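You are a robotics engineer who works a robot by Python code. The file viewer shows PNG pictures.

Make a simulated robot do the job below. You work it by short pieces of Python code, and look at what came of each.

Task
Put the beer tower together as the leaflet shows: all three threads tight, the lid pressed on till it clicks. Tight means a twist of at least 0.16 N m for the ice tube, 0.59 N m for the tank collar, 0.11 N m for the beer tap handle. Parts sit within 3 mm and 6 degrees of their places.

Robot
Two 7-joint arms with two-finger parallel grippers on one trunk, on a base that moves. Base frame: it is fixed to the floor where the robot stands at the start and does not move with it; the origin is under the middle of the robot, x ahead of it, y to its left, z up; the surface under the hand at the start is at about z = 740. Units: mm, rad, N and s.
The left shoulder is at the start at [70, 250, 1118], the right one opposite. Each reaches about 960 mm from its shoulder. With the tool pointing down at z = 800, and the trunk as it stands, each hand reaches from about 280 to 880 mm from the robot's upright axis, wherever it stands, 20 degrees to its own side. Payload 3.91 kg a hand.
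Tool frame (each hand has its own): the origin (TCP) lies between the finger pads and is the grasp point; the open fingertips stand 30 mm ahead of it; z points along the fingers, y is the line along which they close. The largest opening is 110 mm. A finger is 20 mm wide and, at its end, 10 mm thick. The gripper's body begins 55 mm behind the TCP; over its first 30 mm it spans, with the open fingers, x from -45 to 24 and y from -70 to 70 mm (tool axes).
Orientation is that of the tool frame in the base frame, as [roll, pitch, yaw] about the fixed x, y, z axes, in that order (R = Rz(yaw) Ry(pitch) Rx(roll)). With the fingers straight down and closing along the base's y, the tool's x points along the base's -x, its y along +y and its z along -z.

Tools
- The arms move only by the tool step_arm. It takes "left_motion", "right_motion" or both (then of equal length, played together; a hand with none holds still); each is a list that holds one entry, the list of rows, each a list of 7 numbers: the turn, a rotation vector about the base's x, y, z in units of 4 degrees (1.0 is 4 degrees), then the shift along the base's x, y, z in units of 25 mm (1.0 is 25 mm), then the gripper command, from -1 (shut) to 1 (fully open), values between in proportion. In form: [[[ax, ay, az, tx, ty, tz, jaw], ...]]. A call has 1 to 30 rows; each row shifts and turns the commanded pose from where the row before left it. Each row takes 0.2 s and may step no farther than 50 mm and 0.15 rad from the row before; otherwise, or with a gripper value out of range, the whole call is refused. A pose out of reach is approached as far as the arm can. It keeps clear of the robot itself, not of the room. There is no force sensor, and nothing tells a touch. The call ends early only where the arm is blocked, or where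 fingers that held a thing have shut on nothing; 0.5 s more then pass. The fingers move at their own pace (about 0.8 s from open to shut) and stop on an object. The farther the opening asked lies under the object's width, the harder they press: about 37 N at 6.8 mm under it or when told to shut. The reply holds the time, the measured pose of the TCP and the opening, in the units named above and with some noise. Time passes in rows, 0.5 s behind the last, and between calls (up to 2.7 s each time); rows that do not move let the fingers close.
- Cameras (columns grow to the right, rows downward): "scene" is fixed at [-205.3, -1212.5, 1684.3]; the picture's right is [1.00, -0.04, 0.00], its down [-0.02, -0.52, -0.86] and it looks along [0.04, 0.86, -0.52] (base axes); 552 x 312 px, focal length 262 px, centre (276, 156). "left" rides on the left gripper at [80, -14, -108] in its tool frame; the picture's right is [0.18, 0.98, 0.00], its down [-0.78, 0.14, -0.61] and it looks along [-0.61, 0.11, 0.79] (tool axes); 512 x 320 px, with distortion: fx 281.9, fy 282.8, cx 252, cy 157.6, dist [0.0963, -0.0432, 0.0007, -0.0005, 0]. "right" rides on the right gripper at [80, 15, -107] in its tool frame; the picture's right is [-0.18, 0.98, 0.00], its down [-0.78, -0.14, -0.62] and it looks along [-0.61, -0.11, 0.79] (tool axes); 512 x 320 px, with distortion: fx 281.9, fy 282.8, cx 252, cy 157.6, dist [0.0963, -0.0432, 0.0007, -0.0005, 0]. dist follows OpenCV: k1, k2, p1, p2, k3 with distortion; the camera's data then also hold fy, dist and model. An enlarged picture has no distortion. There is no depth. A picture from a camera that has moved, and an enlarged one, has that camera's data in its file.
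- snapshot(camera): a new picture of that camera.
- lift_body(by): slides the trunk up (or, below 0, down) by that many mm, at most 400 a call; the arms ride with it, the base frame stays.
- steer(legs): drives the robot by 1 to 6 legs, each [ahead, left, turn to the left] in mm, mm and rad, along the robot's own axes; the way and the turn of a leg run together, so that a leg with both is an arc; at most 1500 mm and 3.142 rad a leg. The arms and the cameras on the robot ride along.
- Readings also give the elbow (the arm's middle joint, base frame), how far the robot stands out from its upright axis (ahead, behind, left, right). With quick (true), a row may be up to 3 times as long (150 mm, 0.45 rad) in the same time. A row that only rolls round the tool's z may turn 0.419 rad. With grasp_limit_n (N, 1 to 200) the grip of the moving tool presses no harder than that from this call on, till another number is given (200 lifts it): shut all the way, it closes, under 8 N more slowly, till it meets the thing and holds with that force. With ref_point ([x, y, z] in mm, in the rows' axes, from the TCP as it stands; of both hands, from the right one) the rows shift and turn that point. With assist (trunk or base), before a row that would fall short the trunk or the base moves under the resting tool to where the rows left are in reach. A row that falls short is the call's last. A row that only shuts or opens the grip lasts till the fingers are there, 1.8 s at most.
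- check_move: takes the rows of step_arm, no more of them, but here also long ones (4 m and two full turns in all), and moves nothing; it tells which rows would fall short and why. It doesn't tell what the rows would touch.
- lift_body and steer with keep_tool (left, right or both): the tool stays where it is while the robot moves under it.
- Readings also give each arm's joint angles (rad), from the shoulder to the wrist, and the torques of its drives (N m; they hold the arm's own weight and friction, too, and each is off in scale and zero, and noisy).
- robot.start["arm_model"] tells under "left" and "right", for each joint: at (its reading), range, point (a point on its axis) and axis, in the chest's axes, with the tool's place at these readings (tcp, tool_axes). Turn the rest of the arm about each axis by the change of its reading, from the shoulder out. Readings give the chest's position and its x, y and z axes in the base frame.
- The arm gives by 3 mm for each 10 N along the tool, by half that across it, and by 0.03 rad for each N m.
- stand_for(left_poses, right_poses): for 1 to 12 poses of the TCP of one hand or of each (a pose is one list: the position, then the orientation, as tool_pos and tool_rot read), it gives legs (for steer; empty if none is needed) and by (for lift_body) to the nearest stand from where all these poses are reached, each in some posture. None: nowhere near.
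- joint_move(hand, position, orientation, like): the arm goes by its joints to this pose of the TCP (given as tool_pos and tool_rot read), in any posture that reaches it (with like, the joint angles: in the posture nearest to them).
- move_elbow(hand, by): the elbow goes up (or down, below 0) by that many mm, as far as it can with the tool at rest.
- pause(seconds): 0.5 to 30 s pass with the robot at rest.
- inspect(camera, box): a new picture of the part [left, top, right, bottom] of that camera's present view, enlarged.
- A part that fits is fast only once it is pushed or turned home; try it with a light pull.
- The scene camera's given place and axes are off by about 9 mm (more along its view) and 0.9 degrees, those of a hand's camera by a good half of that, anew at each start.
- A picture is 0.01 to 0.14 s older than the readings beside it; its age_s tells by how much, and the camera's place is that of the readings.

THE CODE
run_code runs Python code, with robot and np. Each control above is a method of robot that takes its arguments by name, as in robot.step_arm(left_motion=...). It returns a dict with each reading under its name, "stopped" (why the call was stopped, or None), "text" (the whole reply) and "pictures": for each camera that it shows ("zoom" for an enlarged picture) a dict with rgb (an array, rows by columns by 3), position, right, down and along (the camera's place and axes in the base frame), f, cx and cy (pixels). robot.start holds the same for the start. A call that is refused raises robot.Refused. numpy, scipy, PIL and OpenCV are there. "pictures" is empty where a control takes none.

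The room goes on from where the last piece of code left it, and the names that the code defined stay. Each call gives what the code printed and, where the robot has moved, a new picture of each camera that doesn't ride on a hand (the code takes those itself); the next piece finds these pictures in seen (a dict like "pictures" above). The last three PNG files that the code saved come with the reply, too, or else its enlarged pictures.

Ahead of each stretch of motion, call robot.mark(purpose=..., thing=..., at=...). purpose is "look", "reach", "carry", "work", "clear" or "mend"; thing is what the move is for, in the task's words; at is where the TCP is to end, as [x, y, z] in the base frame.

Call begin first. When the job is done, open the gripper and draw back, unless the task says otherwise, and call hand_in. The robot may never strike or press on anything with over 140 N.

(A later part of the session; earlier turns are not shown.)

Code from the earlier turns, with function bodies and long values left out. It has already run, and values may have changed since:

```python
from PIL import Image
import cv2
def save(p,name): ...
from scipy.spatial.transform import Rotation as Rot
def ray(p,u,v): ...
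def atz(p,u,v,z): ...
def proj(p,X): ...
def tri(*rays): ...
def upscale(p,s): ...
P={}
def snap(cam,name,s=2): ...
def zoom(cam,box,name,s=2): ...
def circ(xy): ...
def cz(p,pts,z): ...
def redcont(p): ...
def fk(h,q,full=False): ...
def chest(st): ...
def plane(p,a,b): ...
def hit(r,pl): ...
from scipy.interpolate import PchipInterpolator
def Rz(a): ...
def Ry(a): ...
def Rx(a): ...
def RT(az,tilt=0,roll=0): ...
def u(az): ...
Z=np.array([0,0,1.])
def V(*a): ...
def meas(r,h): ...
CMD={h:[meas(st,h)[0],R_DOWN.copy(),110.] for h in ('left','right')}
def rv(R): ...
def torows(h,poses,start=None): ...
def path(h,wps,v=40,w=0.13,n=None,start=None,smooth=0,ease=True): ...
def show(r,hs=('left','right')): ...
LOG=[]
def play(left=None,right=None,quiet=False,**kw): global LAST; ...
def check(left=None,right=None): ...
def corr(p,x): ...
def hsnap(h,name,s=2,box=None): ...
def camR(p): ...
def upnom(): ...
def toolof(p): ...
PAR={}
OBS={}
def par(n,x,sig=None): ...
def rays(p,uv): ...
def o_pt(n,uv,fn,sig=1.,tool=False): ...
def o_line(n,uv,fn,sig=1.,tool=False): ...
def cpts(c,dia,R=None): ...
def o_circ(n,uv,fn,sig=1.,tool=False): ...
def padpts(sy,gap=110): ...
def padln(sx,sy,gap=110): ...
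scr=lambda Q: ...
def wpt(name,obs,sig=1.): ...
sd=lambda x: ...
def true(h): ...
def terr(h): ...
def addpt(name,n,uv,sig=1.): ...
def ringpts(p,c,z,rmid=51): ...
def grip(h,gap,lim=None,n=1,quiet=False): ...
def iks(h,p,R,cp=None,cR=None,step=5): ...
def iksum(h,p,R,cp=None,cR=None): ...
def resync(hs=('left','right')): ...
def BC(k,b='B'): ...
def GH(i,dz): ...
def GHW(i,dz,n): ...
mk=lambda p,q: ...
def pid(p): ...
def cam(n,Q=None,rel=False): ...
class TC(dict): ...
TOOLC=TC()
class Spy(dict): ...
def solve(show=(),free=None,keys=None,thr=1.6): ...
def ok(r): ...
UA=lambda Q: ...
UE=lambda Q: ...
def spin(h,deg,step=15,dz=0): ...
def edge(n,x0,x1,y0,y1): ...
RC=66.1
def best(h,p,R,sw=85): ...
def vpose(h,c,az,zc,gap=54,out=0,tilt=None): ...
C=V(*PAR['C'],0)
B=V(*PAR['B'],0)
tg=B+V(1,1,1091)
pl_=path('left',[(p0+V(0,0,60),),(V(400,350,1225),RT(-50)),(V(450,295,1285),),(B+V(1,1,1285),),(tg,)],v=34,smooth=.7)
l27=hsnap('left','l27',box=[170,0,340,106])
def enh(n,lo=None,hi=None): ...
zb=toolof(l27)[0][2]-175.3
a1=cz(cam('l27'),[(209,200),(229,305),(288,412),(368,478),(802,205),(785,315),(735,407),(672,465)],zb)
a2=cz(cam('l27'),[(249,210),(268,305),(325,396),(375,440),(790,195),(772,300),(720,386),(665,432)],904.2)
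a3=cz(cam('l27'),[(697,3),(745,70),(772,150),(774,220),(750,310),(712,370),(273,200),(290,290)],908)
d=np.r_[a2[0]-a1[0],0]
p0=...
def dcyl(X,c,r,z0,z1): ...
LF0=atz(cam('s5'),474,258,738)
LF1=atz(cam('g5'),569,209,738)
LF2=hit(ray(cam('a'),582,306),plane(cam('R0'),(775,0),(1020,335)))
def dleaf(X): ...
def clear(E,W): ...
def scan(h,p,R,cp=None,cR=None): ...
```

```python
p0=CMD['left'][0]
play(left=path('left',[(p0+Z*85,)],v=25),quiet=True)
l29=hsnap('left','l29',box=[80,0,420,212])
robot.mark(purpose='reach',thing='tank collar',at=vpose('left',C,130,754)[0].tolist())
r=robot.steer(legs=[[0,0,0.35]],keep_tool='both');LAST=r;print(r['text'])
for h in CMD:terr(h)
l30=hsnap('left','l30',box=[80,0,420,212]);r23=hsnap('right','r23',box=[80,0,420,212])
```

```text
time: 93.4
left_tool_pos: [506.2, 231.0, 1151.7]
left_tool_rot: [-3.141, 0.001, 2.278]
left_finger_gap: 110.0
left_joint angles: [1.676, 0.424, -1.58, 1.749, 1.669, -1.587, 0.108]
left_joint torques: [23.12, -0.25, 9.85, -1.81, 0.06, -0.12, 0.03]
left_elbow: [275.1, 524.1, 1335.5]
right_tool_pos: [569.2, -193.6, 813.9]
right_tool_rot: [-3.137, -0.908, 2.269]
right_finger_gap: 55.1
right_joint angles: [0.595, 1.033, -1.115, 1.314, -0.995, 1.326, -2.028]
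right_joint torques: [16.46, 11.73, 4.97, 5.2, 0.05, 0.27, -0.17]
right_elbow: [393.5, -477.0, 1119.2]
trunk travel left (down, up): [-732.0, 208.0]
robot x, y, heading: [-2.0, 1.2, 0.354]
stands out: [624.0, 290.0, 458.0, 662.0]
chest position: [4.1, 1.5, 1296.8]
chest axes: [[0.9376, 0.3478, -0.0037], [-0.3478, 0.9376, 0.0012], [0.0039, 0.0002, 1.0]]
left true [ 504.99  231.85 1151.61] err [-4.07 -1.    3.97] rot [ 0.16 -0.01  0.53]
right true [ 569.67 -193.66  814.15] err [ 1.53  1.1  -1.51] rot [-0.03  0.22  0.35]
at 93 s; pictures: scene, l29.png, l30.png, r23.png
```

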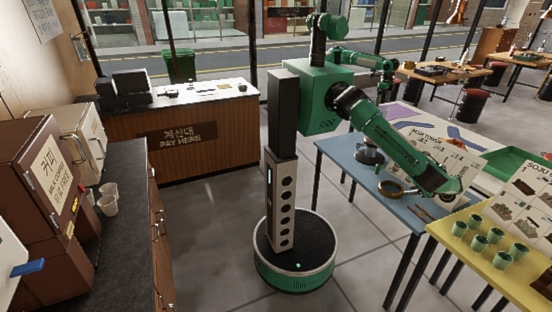

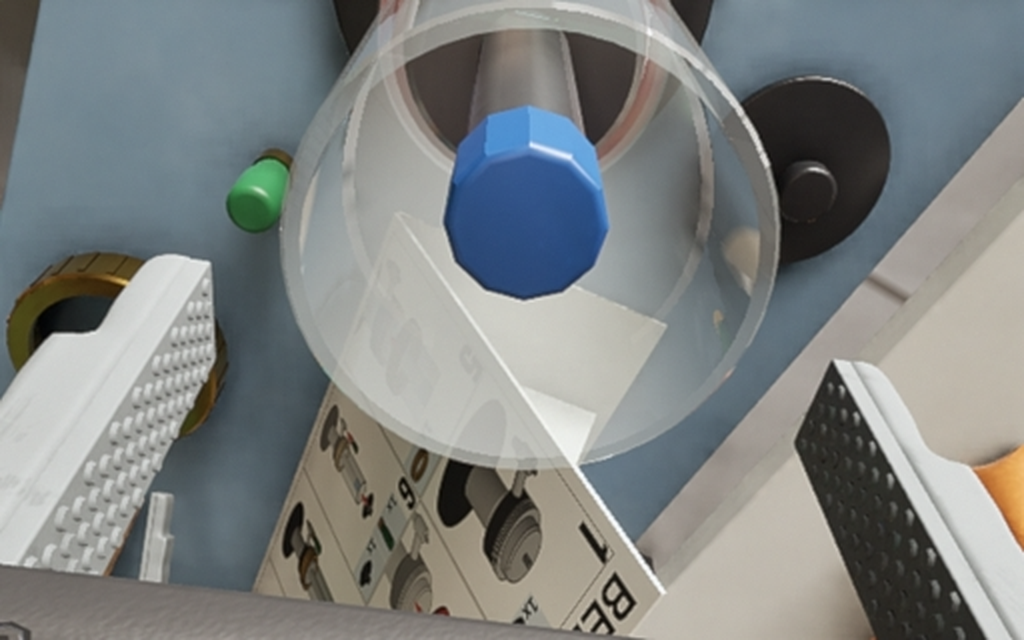

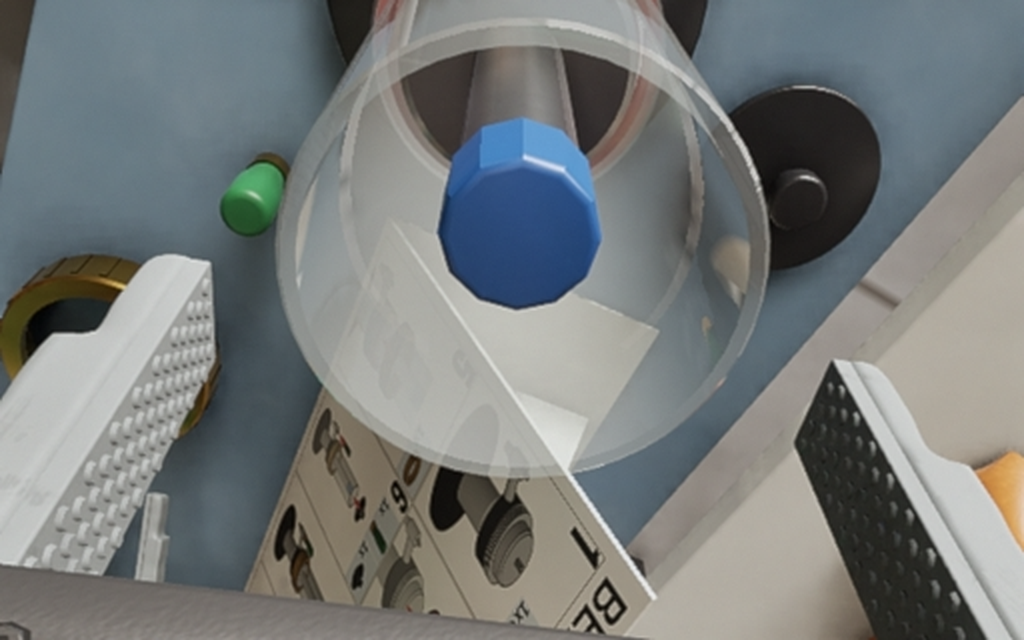

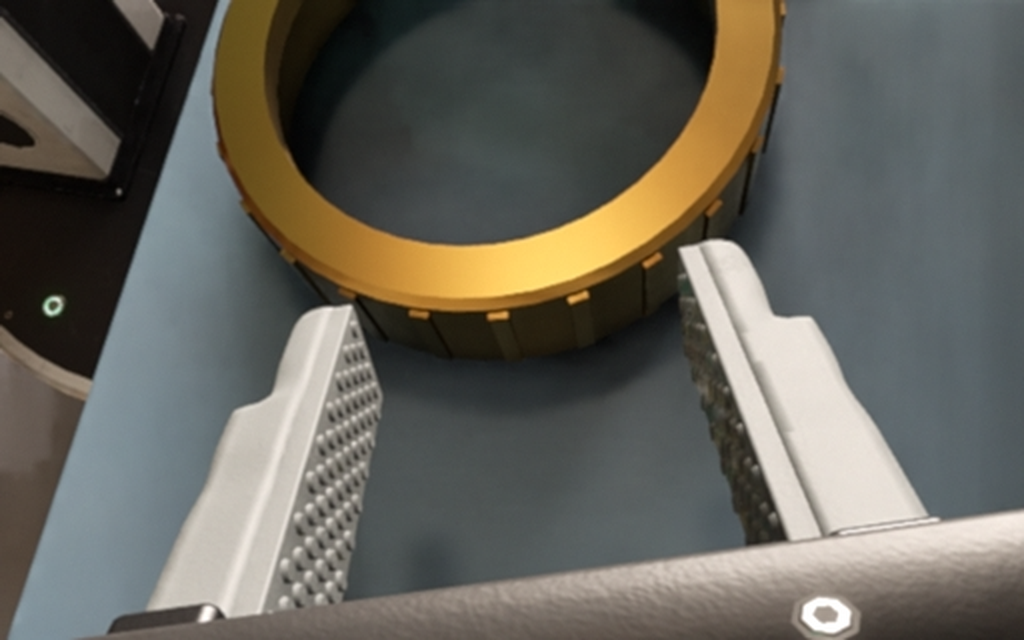

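```python
tt29=[(279,235),(295,330),(347,404),(430,455),(535,472),(630,450),(712,395),(762,318),(780,225),(762,145),(705,65),(640,17),(400,25),(345,80),(298,150)]
tt30=[(275,245),(290,335),(340,405),(425,458),(530,476),(625,454),(705,400),(752,325),(768,235),(750,160),(695,85),(625,38),(530,19),(430,37),(345,95),(295,165)]
print(cz(cam('l29'),tt29,1092),cz(cam('l30'),tt30,1092))
print(cz(cam('r23'),[(277,3),(264,75),(277,140),(312,191),(382,231),(472,245),(562,227),(642,178),(698,104),(716,26)],769.9))
LF2n=tri(ray(cam('l29'),665,592),ray(cam('a'),582,306));print(LF2n);LF2=LF2n[0]
def handpts(h,p,R,gap):
    sy=-14 if h=='left' else 14
    S_=[(0,s_*(gap/2+7),z,12) for s_ in(1,-1) for z in (-50,-30,-10,10,20)]+[(x,y,z,8) for x in(-38,-10,17) for y in(-63,-32,0,32,63) for z in(-62,-95)]+[(90,sy,-120,36),(50,0,-125,20),(0,0,-135,45),(0,0,-190,58)]
    S_=np.array(S_,float);return p+S_[:,:3]@R.T,S_[:,3]
def hclear(h,p,R,gap,fingers=True):
    X,rr=handpts(h,p,R,gap)
    if not fingers:X,rr=X[10:],rr[10:]
    return dict(tank=int((dcyl(X,B,51,738,1092)-rr).min()),tap=int((dcyl(X,PAR['tap'],13,820,882)-rr).min()),handle=int((dcyl(X,PAR['H'],14,738,801)-rr).min()),leaf=int((dleaf(X)-rr).min()),table=int((X[:,2]-rr).min()-738))
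resync()
preL=vpose('left',C,130,800,out=15)
pl_=path('left',[(V(420,70,1150),RT(-50,12),90),preL],smooth=1.5)
check(pl_)
for x in pl_:print(x[0],hclear('left',*x),scan('left',x[0],x[1]))
```

```text
(array([505.12, 231.92]), np.float64(102.71556975198763), np.float64(0.49109263523977714)) (array([505.18, 231.27]), np.float64(101.10958382279482), np.float64(0.34973355946991125))
(array([ 498.44, -113.83]), np.float64(104.61342631233711), np.float64(0.18939527819970783))
(array([ 686.83,  157.22, 1001.14]), [0.1, 0.1])
every row is in reach
[ 496.14  215.01 1151.44] {'tank': 27, 'tap': 241, 'handle': 336, 'leaf': 205, 'table': 381} 75:168/340 90:188/340 105:193/340 120:193/340
[ 478.46  181.34 1151.11] {'tank': 27, 'tap': 242, 'handle': 329, 'leaf': 205, 'table': 381} 60:135/346 75:165/348 90:187/348 105:193/348 120:193/348
[ 460.78  147.66 1150.77] {'tank': 26, 'tap': 249, 'handle': 325, 'leaf': 212, 'table': 380} 60:130/353 75:163/359 90:188/359 105:195/359 120:195/359
[ 443.68  114.64 1149.36] {'tank': 39, 'tap': 251, 'handle': 324, 'leaf': 225, 'table': 379} 60:125/357 75:160/368 90:189/370 105:200/370 120:200/370
[ 431.26   86.95 1139.27] {'tank': 60, 'tap': 245, 'handle': 310, 'leaf': 234, 'table': 369} 60:116/356 75:151/369 90:182/374 105:197/374 120:198/374
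[ 424.32   65.5  1119.05] {'tank': 79, 'tap': 232, 'handle': 288, 'leaf': 236, 'table': 349} 60:105/349 75:137/361 90:167/368 105:184/368 120:187/368
[ 422.84   50.26 1088.71] {'tank': 84, 'tap': 213, 'handle': 257, 'leaf': 228, 'table': 319} 45:79/331 60:92/337 75:116/346 90:143/351 105:160/352 120:166/352
[ 424.52   38.6  1052.54] {'tank': 78, 'tap': 193, 'handle': 220, 'leaf': 215, 'table': 283} 45:76/321 60:79/323 75:94/327 90:115/331 105:131/331 120:139/331
[ 426.2    26.95 1016.37] {'tank': 81, 'tap': 178, 'handle': 185, 'leaf': 202, 'table': 247} 45:74/310 60:69/310 75:75/311 90:89/313 105:104/313 120:115/313
[427.88  15.29 980.19] {'tank': 89, 'tap': 159, 'handle': 149, 'leaf': 189, 'table': 212} 45:75/298 60:64/297 75:61/297 90:68/298 105:81/298 120:93/298
[429.56   3.64 944.02] {'tank': 97, 'tap': 129, 'handle': 115, 'leaf': 176, 'table': 176} 45:81/283 60:67/283 75:55/283 90:53/283 105:61/283 120:74/283
[431.24  -8.01 907.85] {'tank': 105, 'tap': 106, 'handle': 84, 'leaf': 164, 'table': 140} 45:89/268 60:74/268 75:59/268 90:47/268 105:47/268 120:57/268
[432.92 -19.67 871.67] {'tank': 111, 'tap': 94, 'handle': 60, 'leaf': 151, 'table': 105} 45:95/253 60:81/253 75:64/253 90:49/253 105:39/253 120:44/253
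[434.6  -31.32 835.5 ] {'tank': 118, 'tap': 96, 'handle': 51, 'leaf': 138, 'table': 69} 45:76/237 60:77/237 75:70/237 90:53/237 105:37/237 120:35/237
[435.44 -37.15 817.41] {'tank': 121, 'tap': 101, 'handle': 50, 'leaf': 132, 'table': 51} 45:67/229 60:65/229 75:71/229 90:56/229 105:39/229 120:32/229
at 93 s; pictures: scene
```

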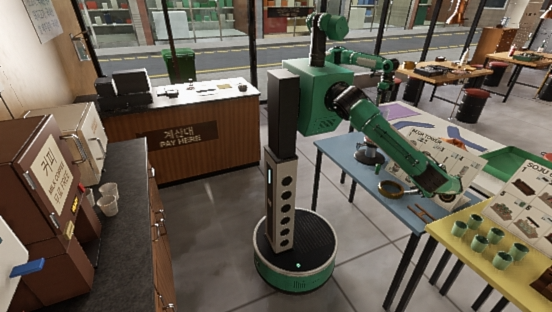

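```python
C=V(499.7,-114.3,0)
tl=vpose('left',C,130,759,out=10);tr_=vpose('right',C,-50,760,out=10)
pl_=path('left',[(V(420,70,1150),RT(-50,12),90),preL,tl],smooth=1.5)
pr=path('right',[tr_],n=len(pl_))
if ok(check(pl_,pr)):
    robot.mark(purpose='reach',thing='tank collar',at=tl[0].tolist())
    play(pl_,pr);terr('left');terr('right')
    l31=hsnap('left','l31',box=[80,0,420,212]);r24=hsnap('right','r24',box=[60,0,440,237]);s11=zoom('scene',[330,100,480,210],'s11')
```

```text
every row is in reach
left pos [437.8 -38.6 777.8] err [-0.11  2.07  1.39] roterr [-0.05  0.35 -0.06] gap 53.0 
   q [ 0.93  0.1  -1.9   1.59  0.44 -0.7   0.74] tau [17.27 -4.85  7.66  4.69 -0.26  0.37 -0.04] elb [268.3, 387.9, 1053.4]
right pos [ 563.4 -189.1  771. ] err [-0.3   1.47  0.34] roterr [-0.13  0.19  0.36] gap 55.1 
   q [ 0.56  0.96 -1.13  1.22 -1.01  1.31 -2.09] tau [17.23 11.39  4.31  4.94 -0.01  0.44 -0.1 ] elb [393.7, -462.7, 1093.9]
left true [436.99 -38.87 776.59] err [-0.93  1.79  0.17] rot [-0.01  0.18 -0.06]
right true [ 562.62 -190.03  769.74] err [-1.08  0.54 -0.92] rot [-0.11  0.25  0.35]
at 98 s; pictures: scene, l31.png, r24.png, s11.png
```

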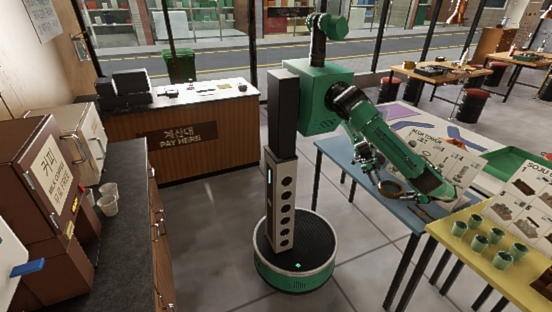

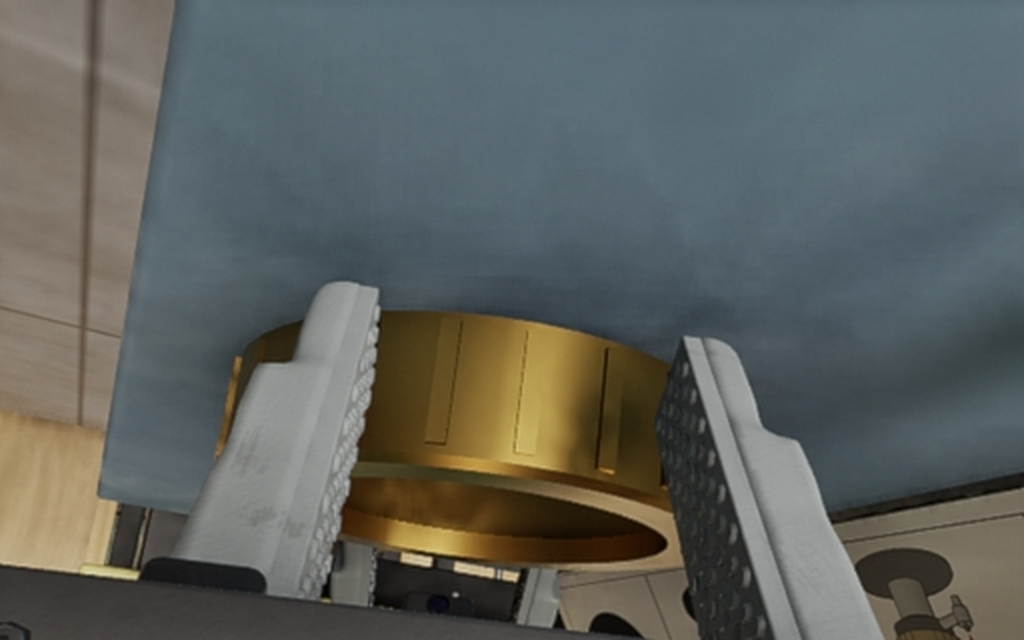

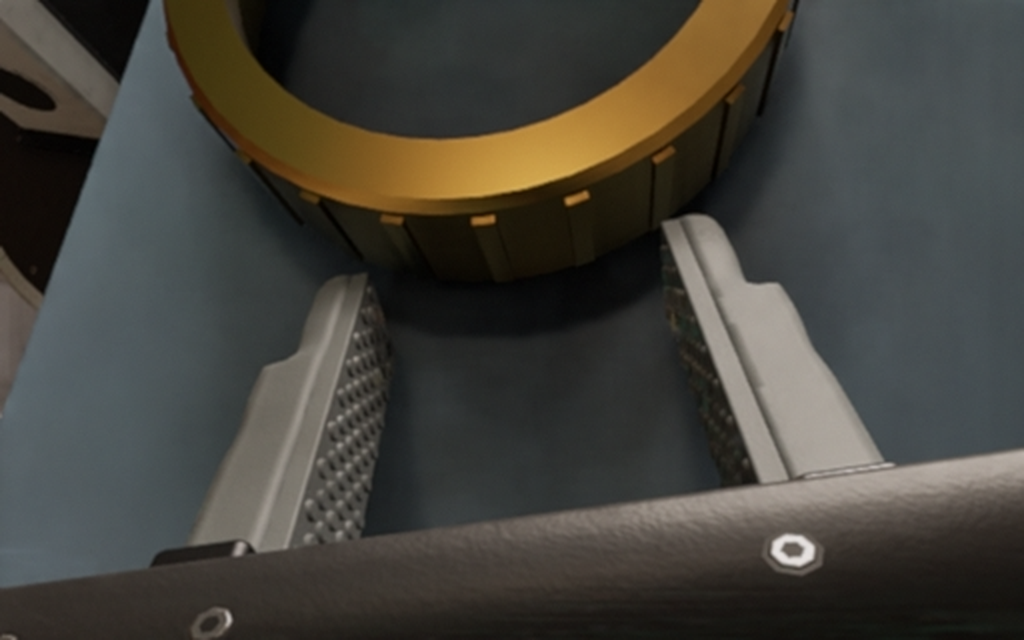

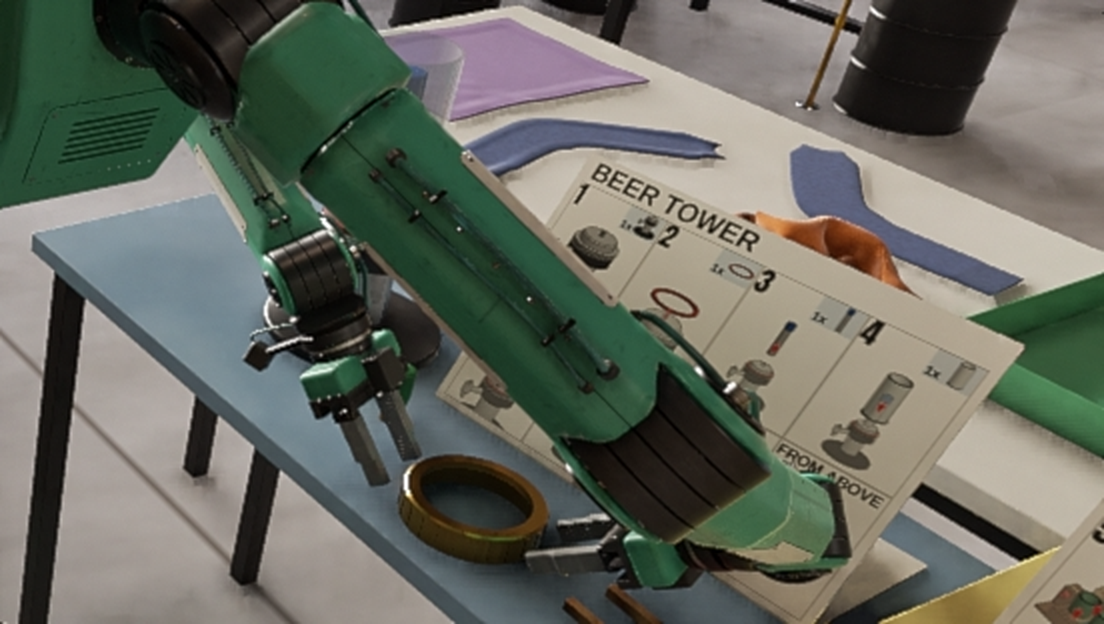

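```python
ci24=[(238,3),(255,55),(300,100),(370,130),(450,138),(530,125),(610,88),(665,45),(699,3)]
co24=[(165,10),(185,75),(220,130),(275,174),(350,203),(440,215),(530,202),(620,171),(700,118),(760,52),(790,5)]
OBS['ci_r24']=o_circ('r24',ci24,BC('ctop','C'));OBS['co_r24']=o_circ('r24',co24,BC('cout','C'))
OBS['cb_r24']=o_circ('r24',[(380,267),(450,281),(540,275),(620,249)],lambda Q:(np.r_[Q['C'],Q['table'][0]],Q['cout'][1]),2)
OBS['cb_l31']=o_circ('l31',[(250,343),(290,323),(400,309),(480,313),(570,329),(650,356)],lambda Q:(np.r_[Q['C'],Q['table'][0]],Q['cout'][1]),1.5)
OBS['ci_l31']=o_circ('l31',[(360,477),(450,481),(550,498),(630,519),(667,543),(630,560),(550,563),(450,556),(360,538)],BC('ctop','C'),1.5)
par('lip',[761]);OBS['lip']=o_circ('l31',[(350,511),(450,529),(550,537),(620,537)],lambda Q:(np.r_[Q['C'],Q['lip'][0]],Q['ctop'][1]),1.5)
OBS['cc']=lambda Q:(Q['cout'][:1]-Q['ctop'][:1]+2)/.7
solve(['left','right','table','C','ctop','cout','lip','B','bfl','btop'])
C=V(*PAR['C'],0)
def tipof(h,p,R): return p+R@V(-9.6 if h=='left' else 9.6,0,29.6)
E={}
for h,n,az in (('left','l31',130),('right','r24',-50)):
    tp,tR=TOOLC[n];x=tipof(h,tp,tR)-C;print(h,'radial',x@u(az),'lateral',x@u(az+90),'z',x[2]);E[h]=tipof(h,tp,tR)-tipof(h,*CMD[h][:2])
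print(E,np.sqrt(RC**2-27**2))
```

```text
left [-0.24 -0.22  0.54 -1.61  0.22  0.21] +- [0.06 0.06 0.05 0.19 0.36 0.41]
right [-0.06  0.48  0.42 -2.32  5.79  5.39] +- [0.07 0.06 0.06 0.17 0.35 0.4 ]
B [505.95 231.08] +- [0.33 0.31]
btop [908.68  83.52] +- [0.59 0.2 ]
bfl [888.72 115.59] +- [0.6  0.25]
table [738.34] +- [0.49]
C [ 500.22 -114.85] +- [0.35 0.37]
ctop [770.45 103.46] +- [0.49 0.26]
cout [768.23 131.79] +- [0.5  0.32]
lip [762.4] +- [0.58]
{'pl2': 5.6, 'pl4': 3.5, 'pl5': 2.4, 'pl7': 2.7, 'cr1g': 1.8, 'gi3b': 2.5, 'bch_r6': 1.7, 'ghi': 2.4, 'gho_l': 1.7, 'bch_r8': 1.8, 'ghib_l11': 2.0, 'knob_r8': 1.7, 'ci_r24': 2.8}
left radial 73.71199572704549 lateral -1.0134896950021264 z 758.5763263376532
right radial 69.30865348926318 lateral -0.6072333395864908 z 759.9947029427707
{'left': array([-0.88,  2.69, -0.42]), 'right': array([-0.61, -0.15, -0.01])} 60.33415284894617
at 98 s; pictures: none, as the robot has not moved
```

```python
def two(c,az,zc,out,gap=54):
    o={}
    for h,a_ in (('left',az),('right',az-180)):
        p,R,g_=vpose(h,c,a_,zc,gap,out);o[h]=(p-E[h],R,g_)
    return o
def play2(L,**kw): return play(left=[x['left'] for x in L],right=[x['right'] for x in L],**kw)
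def check2(L): return check(left=[x['left'] for x in L],right=[x['right'] for x in L])
def est(h):
    p1,R1=meas(LAST,h);p2,R2=true(h);return (p1+p2)/2,Rot.from_matrix([R1,R2]).mean().as_matrix()
def tips():
    a_,b_=tipof('left',*est('left')),tipof('right',*est('right'));print('tips',a_,b_,'mid',(a_+b_)/2,'dist',np.linalg.norm(a_-b_));return a_,b_
tips()
play2([two(C,130,758,o) for o in (6,2,0,-2,-4,-5.5)],grasp_limit_n=200);tips()
l32=hsnap('left','l32',box=[80,0,420,212])
robot.mark(purpose='carry',thing='tank collar',at=(C+Z*790).tolist())
play2([two(C,130,z,-5.5) for z in (761,767,775,781)]);tips()
l33=hsnap('left','l33',box=[80,0,420,212]);r25=hsnap('right','r25',box=[60,0,440,237])
```

```text
tips [453.86 -58.53 759.73] [ 544.03 -167.3   759.76] mid [ 498.95 -112.92  759.75] dist 141.28013126390053
left pos [446.6 -50.2 773.9] err [-2.67  5.58 -1.94] roterr [ 0.39  0.89 -0.5 ] gap 53.7 
   q [ 0.94  0.06 -1.9   1.54  0.49 -0.7   0.72] tau [ 21.26 -11.62  13.55   3.9   -1.56   2.34   0.15] elb [278.0, 375.7, 1058.7]
right pos [ 559.9 -184.8  771.2] err [ 5.04 -5.7   2.54] roterr [-0.79 -0.35 -0.33] gap 56.6 
   q [ 0.56  0.97 -1.13  1.25 -1.02  1.27 -2.06] tau [12.46  3.74  1.63 15.19  1.27  2.2  -0.18] elb [390.4, -464.2, 1094.5]
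tips [463.09 -69.39 756.16] [ 540.66 -162.27  760.05] mid [ 501.87 -115.83  758.1 ] dist 121.07426360411263
left pos [447.4 -50.1 798.3] err [-1.87  5.68 -0.54] roterr [ 0.45  0.82 -0.49] gap 54.3 
   q [ 0.98  0.07 -1.89  1.59  0.51 -0.74  0.73] tau [ 21.07 -11.57  14.31   3.33  -1.89   2.53   0.22] elb [286.4, 378.9, 1068.4]
right pos [ 558.7 -184.8  793.3] err [ 3.84 -5.7   1.64] roterr [-0.77 -0.38 -0.15] gap 56.6 
   q [ 0.57  1.01 -1.12  1.32 -1.02  1.28 -2.02] tau [12.58  2.29  2.01 15.73  1.6   1.95 -0.19] elb [385.0, -473.0, 1112.0]
tips [463.45 -69.57 780.48] [ 540.32 -162.18  782.26] mid [ 501.88 -115.88  781.37] dist 120.37351163124542
at 101 s; pictures: scene, l32.png, l33.png, r25.png
```

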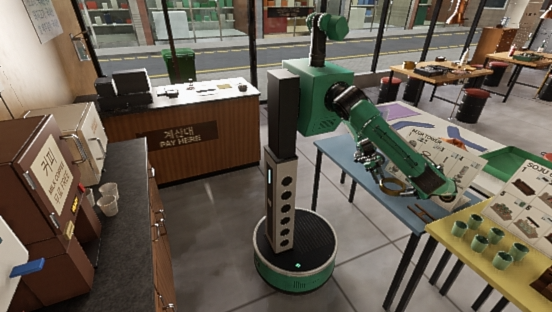

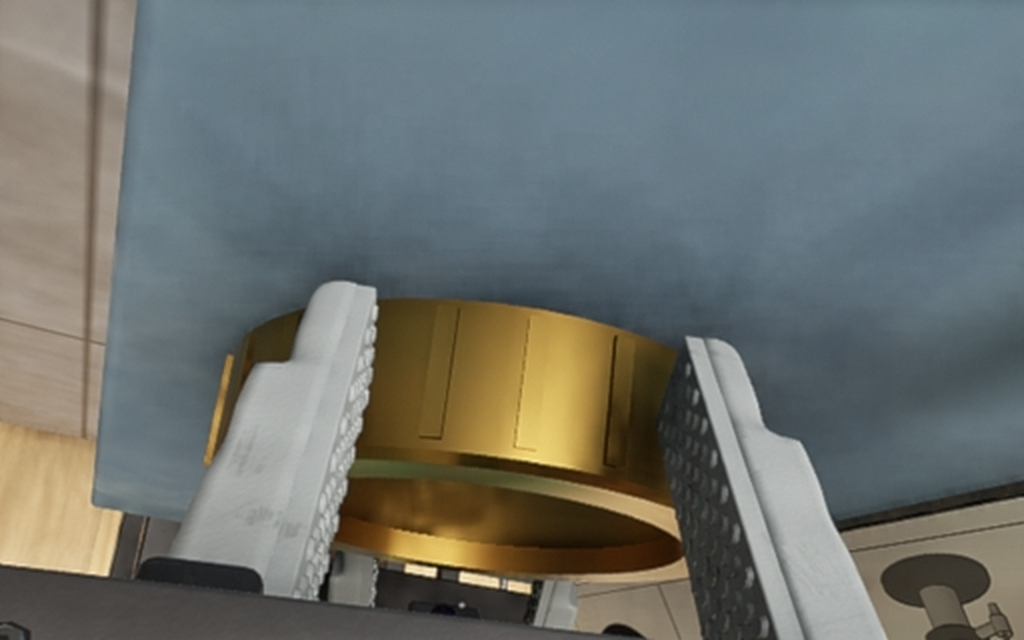

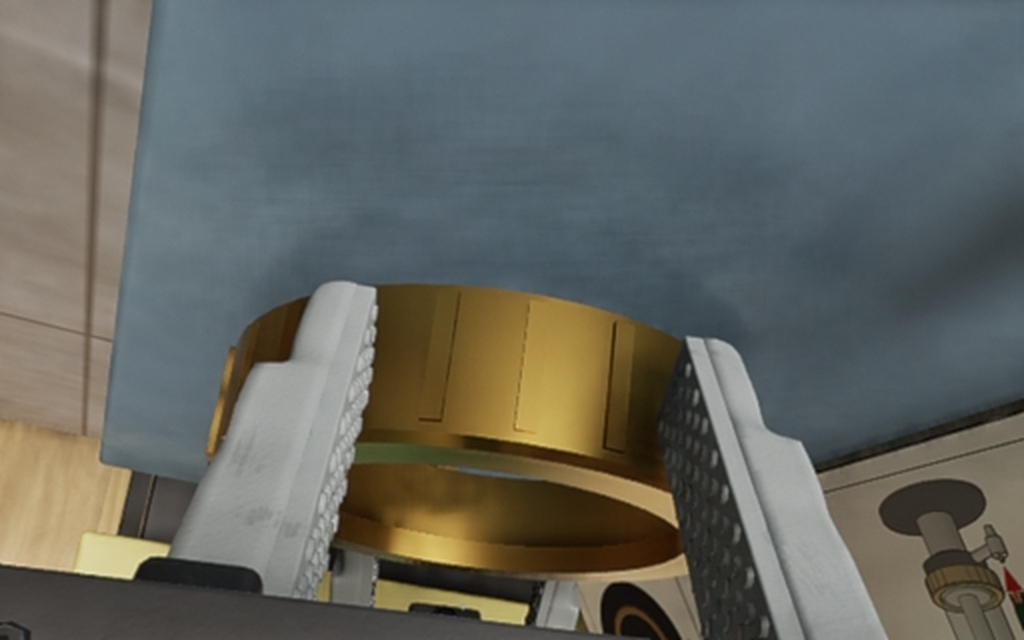

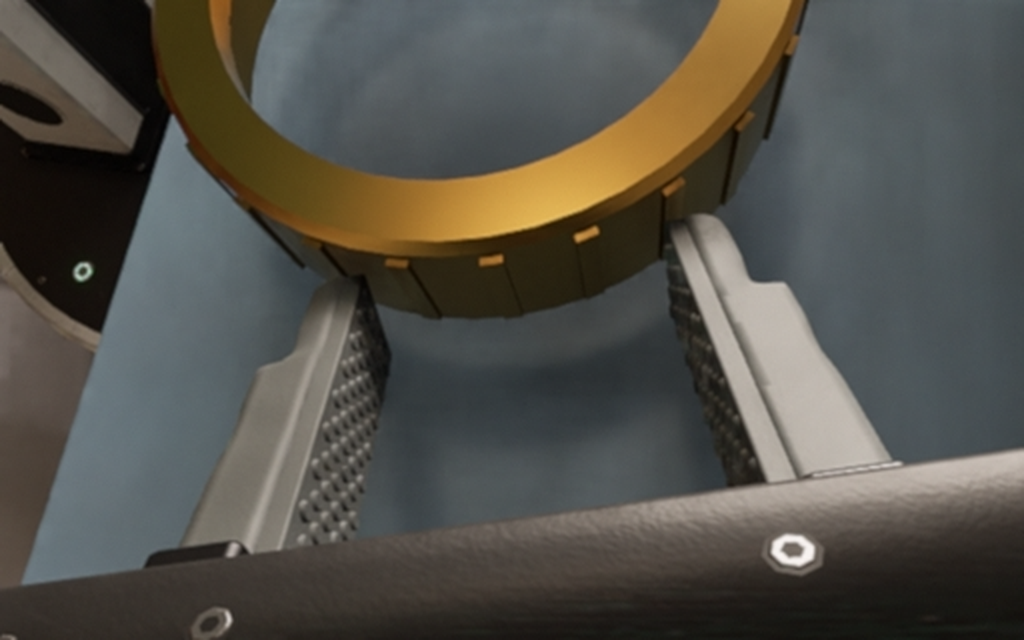

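```python
l34=hsnap('left','l34',box=[80,0,420,212]);r26=hsnap('right','r26',box=[60,0,440,237])
for n in ('l31','l32','l33','l34'):print(n,edge(n,475,495,270,330),edge(n,475,495,550,590))
print(edge('r25',440,460,160,200),edge('r26',440,460,160,200))
def jac(h,r):
    X,R,pts,axs=fk(h,r[h+'_joint angles'],True);cp,cR=chest(r)
    return np.vstack([cR@np.cross(axs,X-pts).T/1000,cR@axs.T])
def wrench(h,r1,r0):
    return np.linalg.lstsq(jac(h,r1).T/V(1,1,.5,.5,.15,.15,.05)[:,None],(np.array(r1[h+'_joint torques'])-r0[h+'_joint torques'])/V(1,1,.5,.5,.15,.15,.05),rcond=None)[0]
for h in CMD:print(h,wrench(h,LOG[-2],LOG[-3]),wrench(h,LOG[-1],LOG[-3]))
s12=zoom('scene',[370,160,430,200],'s12')
```

```text
l31 314.74358712104305 576.0993931945532
l32 301.5946800303191 585.6522297691266
l33 289.0389018336309 567.9821971589404
l34 289.1785509611171 567.9662561051489
178.79158652576774 178.7651941843488
left [ 13.03 -13.33  -1.23  -0.24  -0.16   0.22] [ 14.24 -14.56  -1.48  -0.35  -0.36   0.37]
right [-28.35  11.33  15.05  -1.8   -3.11  -1.42] [-26.75  13.56  12.83  -1.57  -2.76  -1.23]
at 101 s; pictures: l34.png, r26.png, s12.png
```

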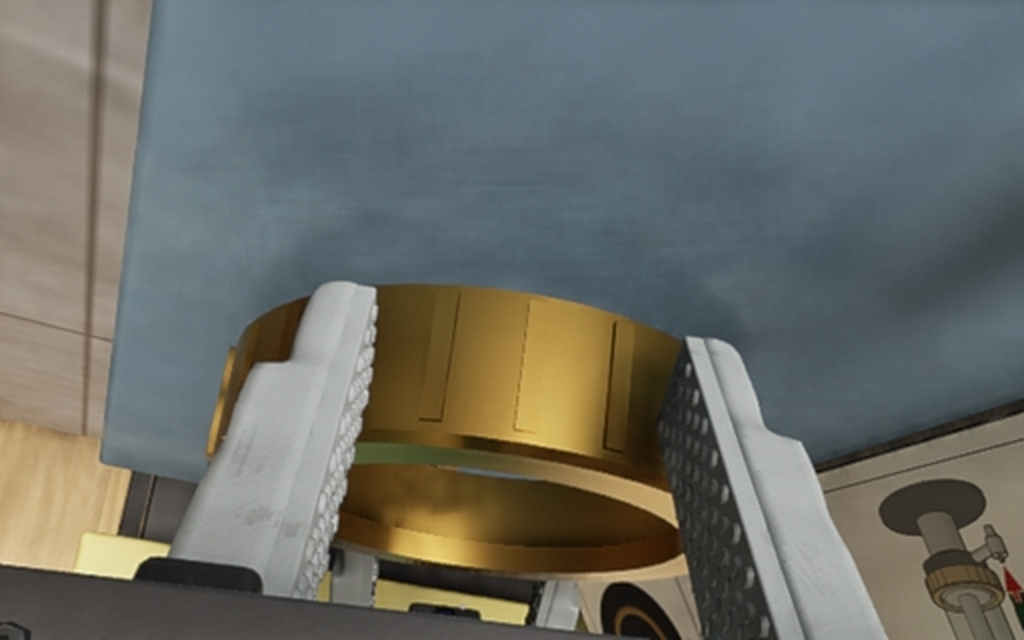

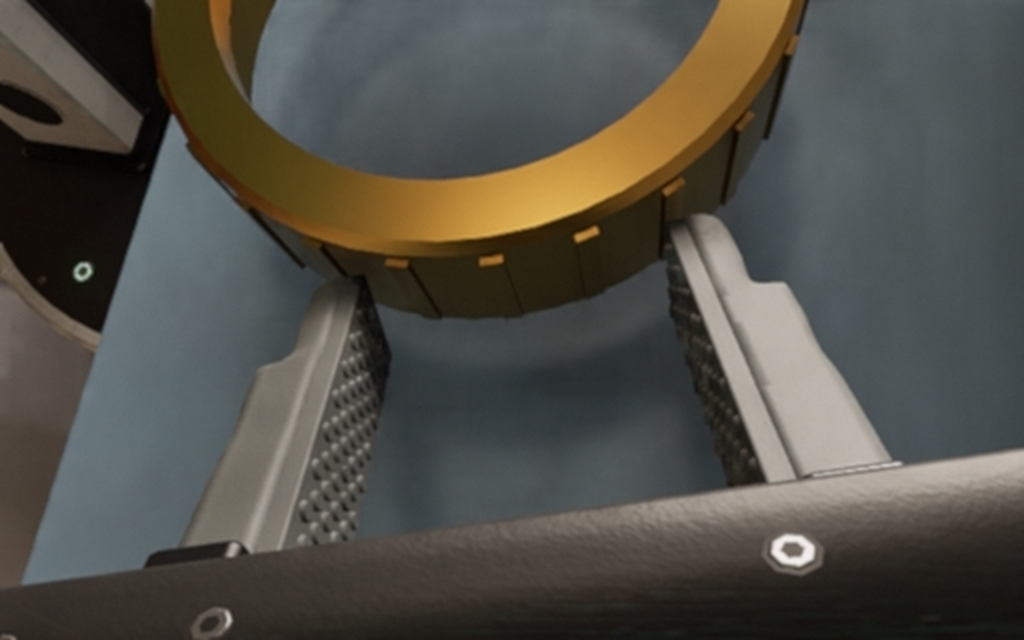

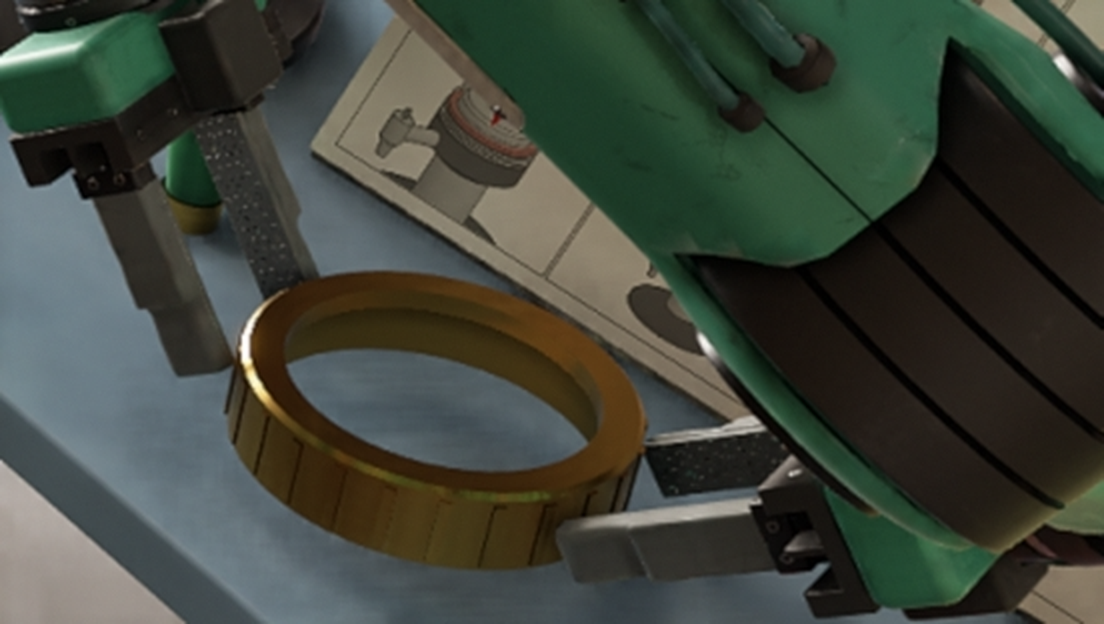

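```python
t0=LAST['time'];r=robot.pause(seconds=0.8);LAST=r;print(t0,r['time']);show(r);tips()
l35=hsnap('left','l35',box=[80,0,420,212]);r27=hsnap('right','r27',box=[60,0,440,237])
for n in ('l33','l35'):print(n,edge(n,475,495,270,330),edge(n,475,495,550,590))
print(edge('r25',440,460,160,200),edge('r27',440,460,160,200))
```

```text
101.1 101.9
left pos [447.4 -50.1 798.2] err [-1.87  5.68 -0.64] roterr [ 0.45  0.82 -0.49] gap 54.3 
   q [ 0.98  0.07 -1.89  1.59  0.51 -0.74  0.73] tau [ 21.56 -11.82  14.37   3.98  -1.81   2.52   0.19] elb [286.4, 378.9, 1068.4]
right pos [ 558.6 -184.8  793.2] err [ 3.74 -5.7   1.54] roterr [-0.77 -0.38 -0.15] gap 56.6 
   q [ 0.57  1.01 -1.12  1.31 -1.02  1.28 -2.02] tau [13.05  2.86  2.09 16.21  1.6   1.85 -0.16] elb [385.0, -473.0, 1112.0]
tips [463.44 -69.57 780.36] [ 540.29 -162.17  782.12] mid [ 501.86 -115.87  781.24] dist 120.35403883486447
l33 289.0389018336309 567.9821971589404
l35 288.9509633120177 567.910164195525
178.79158652576774 178.7772294226895
at 102 s; pictures: scene, l35.png, r27.png
```

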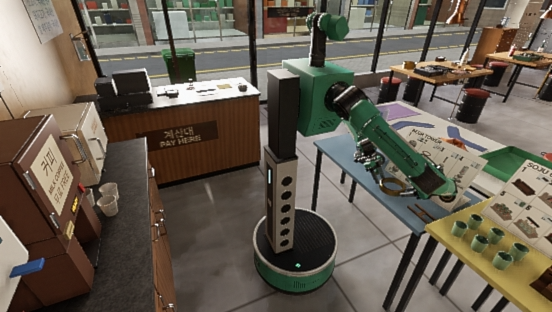

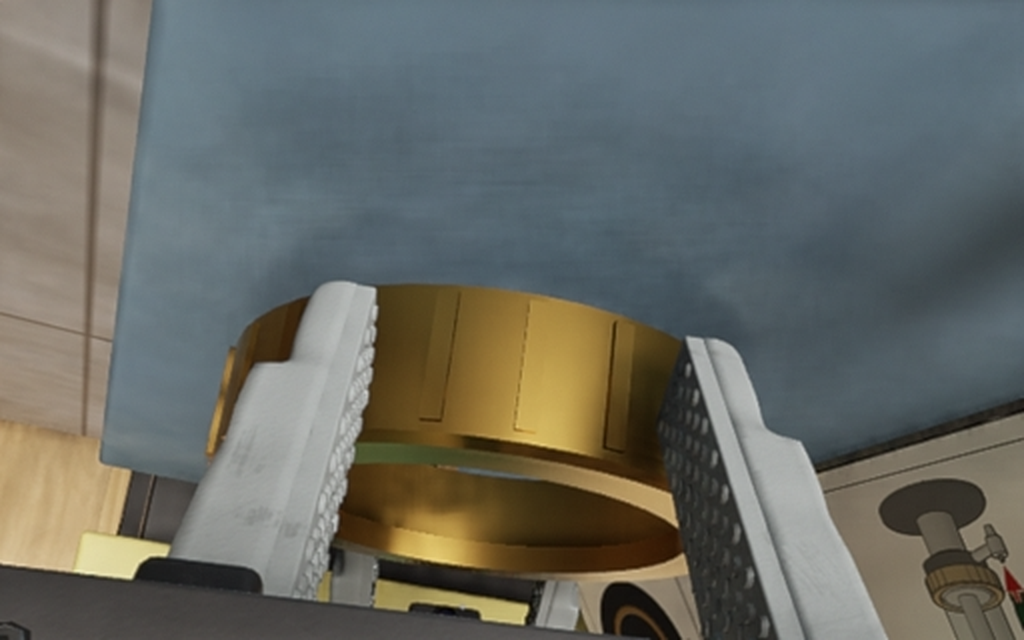

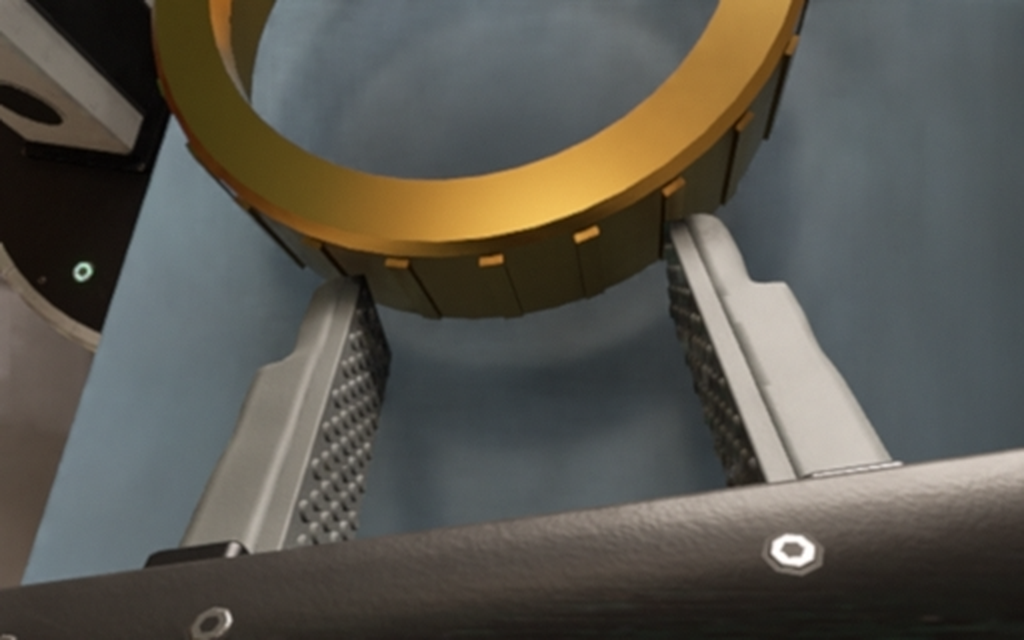

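```python
B=V(505.3,231.4,0)
def spl(keys,n):
    K=np.array(keys,float);s_=np.r_[0,np.cumsum(np.linalg.norm(np.diff(K[:,:3],axis=0),axis=1))];f=PchipInterpolator(s_/s_[-1],K)
    w=np.minimum(1,np.minimum(np.arange(1,n+1),np.arange(n,0,-1))/3.);return f(np.cumsum(w)/w.sum())
K=spl([(C[0],C[1],850,130),(C[0]-6,C[1]+8,1030,128),(485,-30,1135,123),(490,130,1143,116),(B[0],B[1],1132,112)],26)
Lc=[two(k[:2],k[3],k[2],-5.5) for k in K]
L1_=[two(C,130,k[2],-5.5) for k in spl([(0,0,781),(0,0,850)],6)]
Ld=[two(B,112,z,-5.5) for z in (1050,970,895)]
check2(L1_[-1:]+Lc+Ld)
for x in Lc[::3]+Ld:print(x['left'][0],hclear('left',*x['left']),scan('left',*x['left'][:2]),'|',hclear('right',*x['right'],fingers=False))
play2(L1_);tips()
l36=hsnap('left','l36',box=[80,0,420,212]);r28=hsnap('right','r28',box=[60,0,440,237])
print(edge('l36',475,495,260,330),edge('r28',440,460,150,200))
```

```text
every row is in reach
[449.17 -55.76 876.66] {'tank': 128, 'tap': 116, 'handle': 91, 'leaf': 156, 'table': 110} 45:92/251 60:78/251 75:59/250 90:41/250 105:35/251 120:46/251 | {'tank': 352, 'tap': 413, 'handle': 268, 'leaf': 90, 'table': 131}
[448.09 -54.12 944.34] {'tank': 126, 'tap': 142, 'handle': 140, 'leaf': 189, 'table': 178} 45:91/282 60:71/279 75:53/279 90:48/280 105:58/282 120:77/283 | {'tank': 351, 'tap': 423, 'handle': 302, 'leaf': 124, 'table': 199}
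[ 446.42  -49.43 1014.43] {'tank': 134, 'tap': 185, 'handle': 200, 'leaf': 222, 'table': 248} 45:82/307 60:66/305 75:64/305 90:77/308 105:97/312 120:116/315 | {'tank': 353, 'tap': 443, 'handle': 343, 'leaf': 161, 'table': 269}
[ 444.01  -34.99 1082.42] {'tank': 131, 'tap': 234, 'handle': 261, 'leaf': 251, 'table': 316} 45:79/326 60:77/327 75:93/333 90:119/340 105:142/345 120:157/345 | {'tank': 345, 'tap': 464, 'handle': 380, 'leaf': 195, 'table': 337}
[ 441.41   16.13 1145.31] {'tank': 121, 'tap': 275, 'handle': 317, 'leaf': 265, 'table': 379} 45:93/348 60:112/359 75:140/369 90:166/374 105:180/374 120:182/374 | {'tank': 316, 'tap': 467, 'handle': 404, 'leaf': 223, 'table': 400}
[ 444.96   78.36 1156.85] {'tank': 96, 'tap': 276, 'handle': 328, 'leaf': 247, 'table': 391} 45:114/365 60:137/372 75:159/374 90:172/374 105:173/374 120:173/374 | {'tank': 271, 'tap': 436, 'handle': 390, 'leaf': 218, 'table': 411}
[ 451.36  156.52 1160.31] {'tank': 44, 'tap': 257, 'handle': 341, 'leaf': 233, 'table': 394} 45:142/380 60:160/380 75:170/380 90:170/380 105:170/380 120:170/380 | {'tank': 214, 'tap': 390, 'handle': 369, 'leaf': 203, 'table': 415}
[ 460.06  231.52 1159.52] {'tank': 39, 'tap': 250, 'handle': 360, 'leaf': 238, 'table': 393} 45:169/395 60:179/395 75:180/395 90:180/395 105:180/395 120:180/395 | {'tank': 163, 'tap': 345, 'handle': 354, 'leaf': 186, 'table': 414}
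[ 474.04  295.51 1151.17] {'tank': 33, 'tap': 251, 'handle': 380, 'leaf': 250, 'table': 385} 45:190/410 60:194/410 75:194/410 90:194/410 105:194/410 120:194/410 | {'tank': 117, 'tap': 309, 'handle': 343, 'leaf': 163, 'table': 406}
[ 475.98  303.46 1067.84] {'tank': 10, 'tap': 176, 'handle': 317, 'leaf': 222, 'table': 302} 45:135/364 60:135/364 75:135/364 90:135/364 105:135/364 120:135/364 | {'tank': 66, 'tap': 238, 'handle': 259, 'leaf': 95, 'table': 322}
[475.98 303.46 987.84] {'tank': 10, 'tap': 109, 'handle': 262, 'leaf': 206, 'table': 222} 45:95/329 60:95/329 75:95/329 90:95/329 105:95/329 120:95/329 | {'tank': 44, 'tap': 184, 'handle': 179, 'leaf': 54, 'table': 242}
[475.98 303.46 912.84] {'tank': 10, 'tap': 71, 'handle': 222, 'leaf': 197, 'table': 147} 45:88/309 60:88/309 75:88/309 90:88/309 105:88/309 120:88/309 | {'tank': 37, 'tap': 140, 'handle': 105, 'leaf': 18, 'table': 167}
left pos [448.  -50.7 866.6] err [-1.27  5.08 -1.24] roterr [ 0.65  0.94 -0.57] gap 54.1 
   q [ 1.08  0.08 -1.85  1.74  0.59 -0.85  0.74] tau [ 22.47 -10.11  15.17   2.56  -2.17   2.63   0.24] elb [302.6, 393.6, 1102.6]
right pos [ 559.2 -184.9  862.2] err [ 4.34 -5.8   1.54] roterr [-0.93 -0.37 -0.18] gap 56.6 
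   q [ 0.61  1.11 -1.09  1.49 -1.    1.3  -1.9 ] tau [12.69  3.42  2.96 17.49  1.93  1.48 -0.11] elb [383.3, -501.3, 1143.4]
tips [464.26 -70.19 848.7 ] [ 540.56 -162.38  851.58] mid [ 502.41 -116.29  850.14] dist 119.70809306873674
284.7192709410362 179.050972303954
at 103 s; pictures: scene, l36.png, r28.png
```

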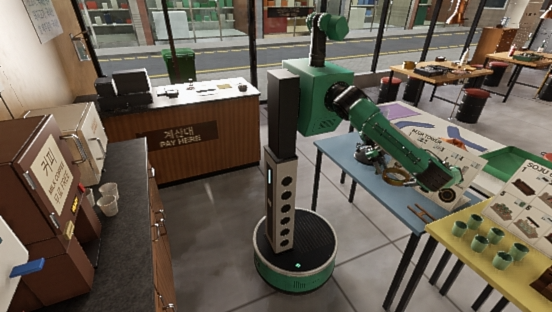

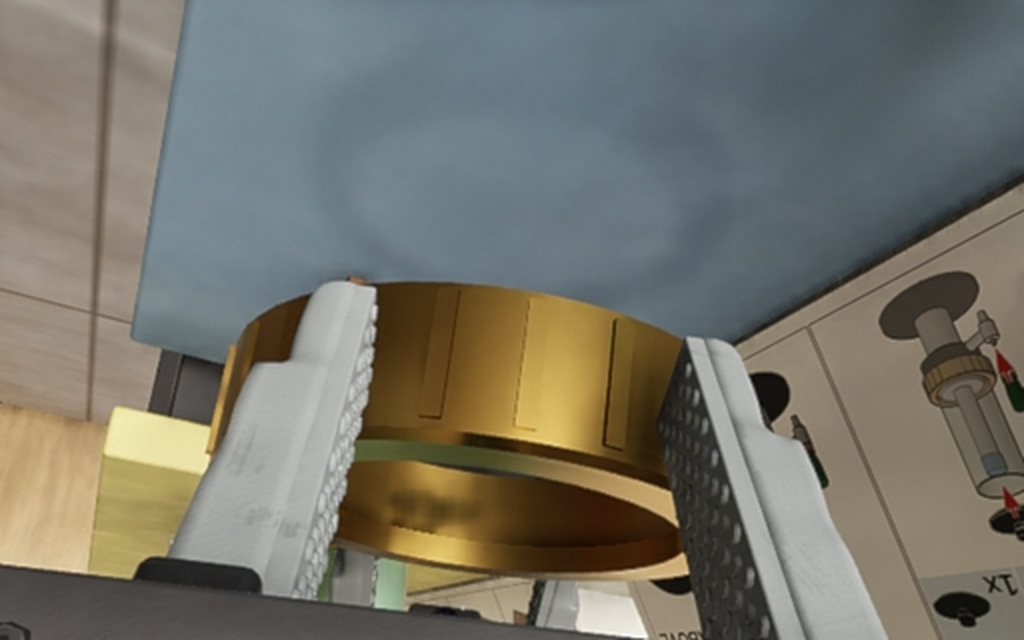

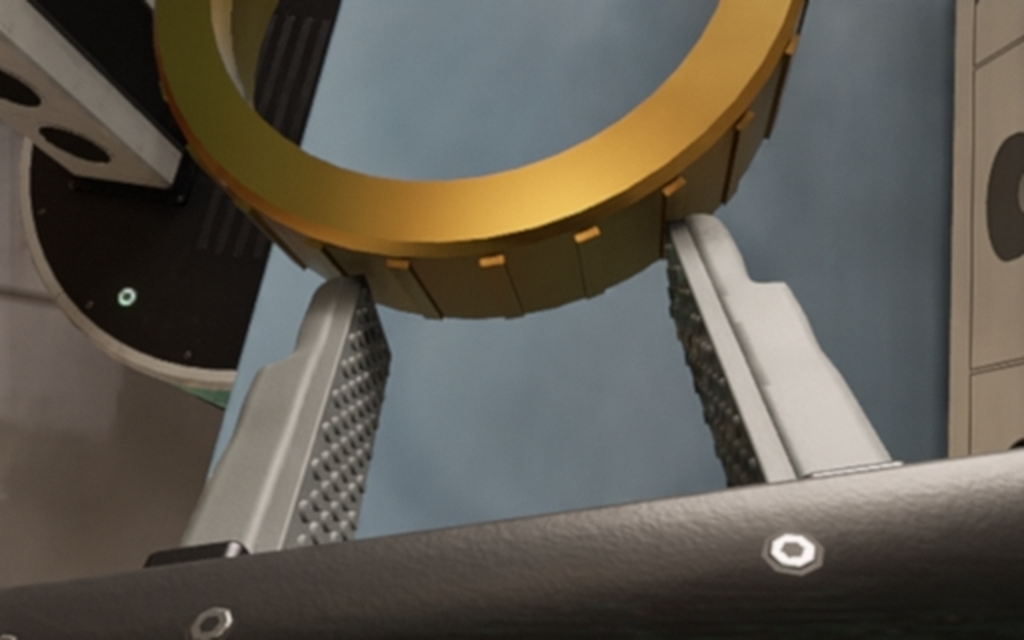

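```python
K=spl([(C[0],C[1],850,130,-5.5),(C[0]-6,C[1]+8,1020,128,-6.3),(486,-20,1135,123,-6.5)],15)
robot.mark(purpose='carry',thing='tank collar',at=(B+Z*1132).tolist())
play2([two(k[:2],k[3],k[2],k[4]) for k in K]);tips()
l37=hsnap('left','l37',box=[80,0,420,212]);r29=hsnap('right','r29',box=[60,0,440,237])
print(edge('l37',475,495,250,330),edge('r29',440,460,150,200))
```

```text
left pos [ 441.4   49.  1153.8] err [-2.11  4.91  0.96] roterr [ 0.71  0.82 -0.27] gap 54.4 
   q [ 1.53  0.36 -1.51  2.12  1.29 -1.04  0.47] tau [21.54 -6.85 13.38 -4.27 -2.05  4.15  0.16] elb [293.6, 506.8, 1285.8]
right pos [ 536.2  -96.2 1147.8] err [ 4.35 -6.68  2.14] roterr [-1.18 -0.56 -0.3 ] gap 56.6 
   q [ 0.97  1.25 -0.93  1.97 -0.91  1.32 -1.19] tau [15.4  -0.65  5.28 14.68  2.49 -1.95 -0.14] elb [397.2, -518.3, 1228.0]
tips [ 455.42   28.12 1135.92] [ 520.49  -71.91 1136.17] mid [ 487.95  -21.9  1136.05] dist 119.33681311961863
277.76716109606883 182.99704644361825
at 107 s; pictures: scene, l37.png, r29.png
```

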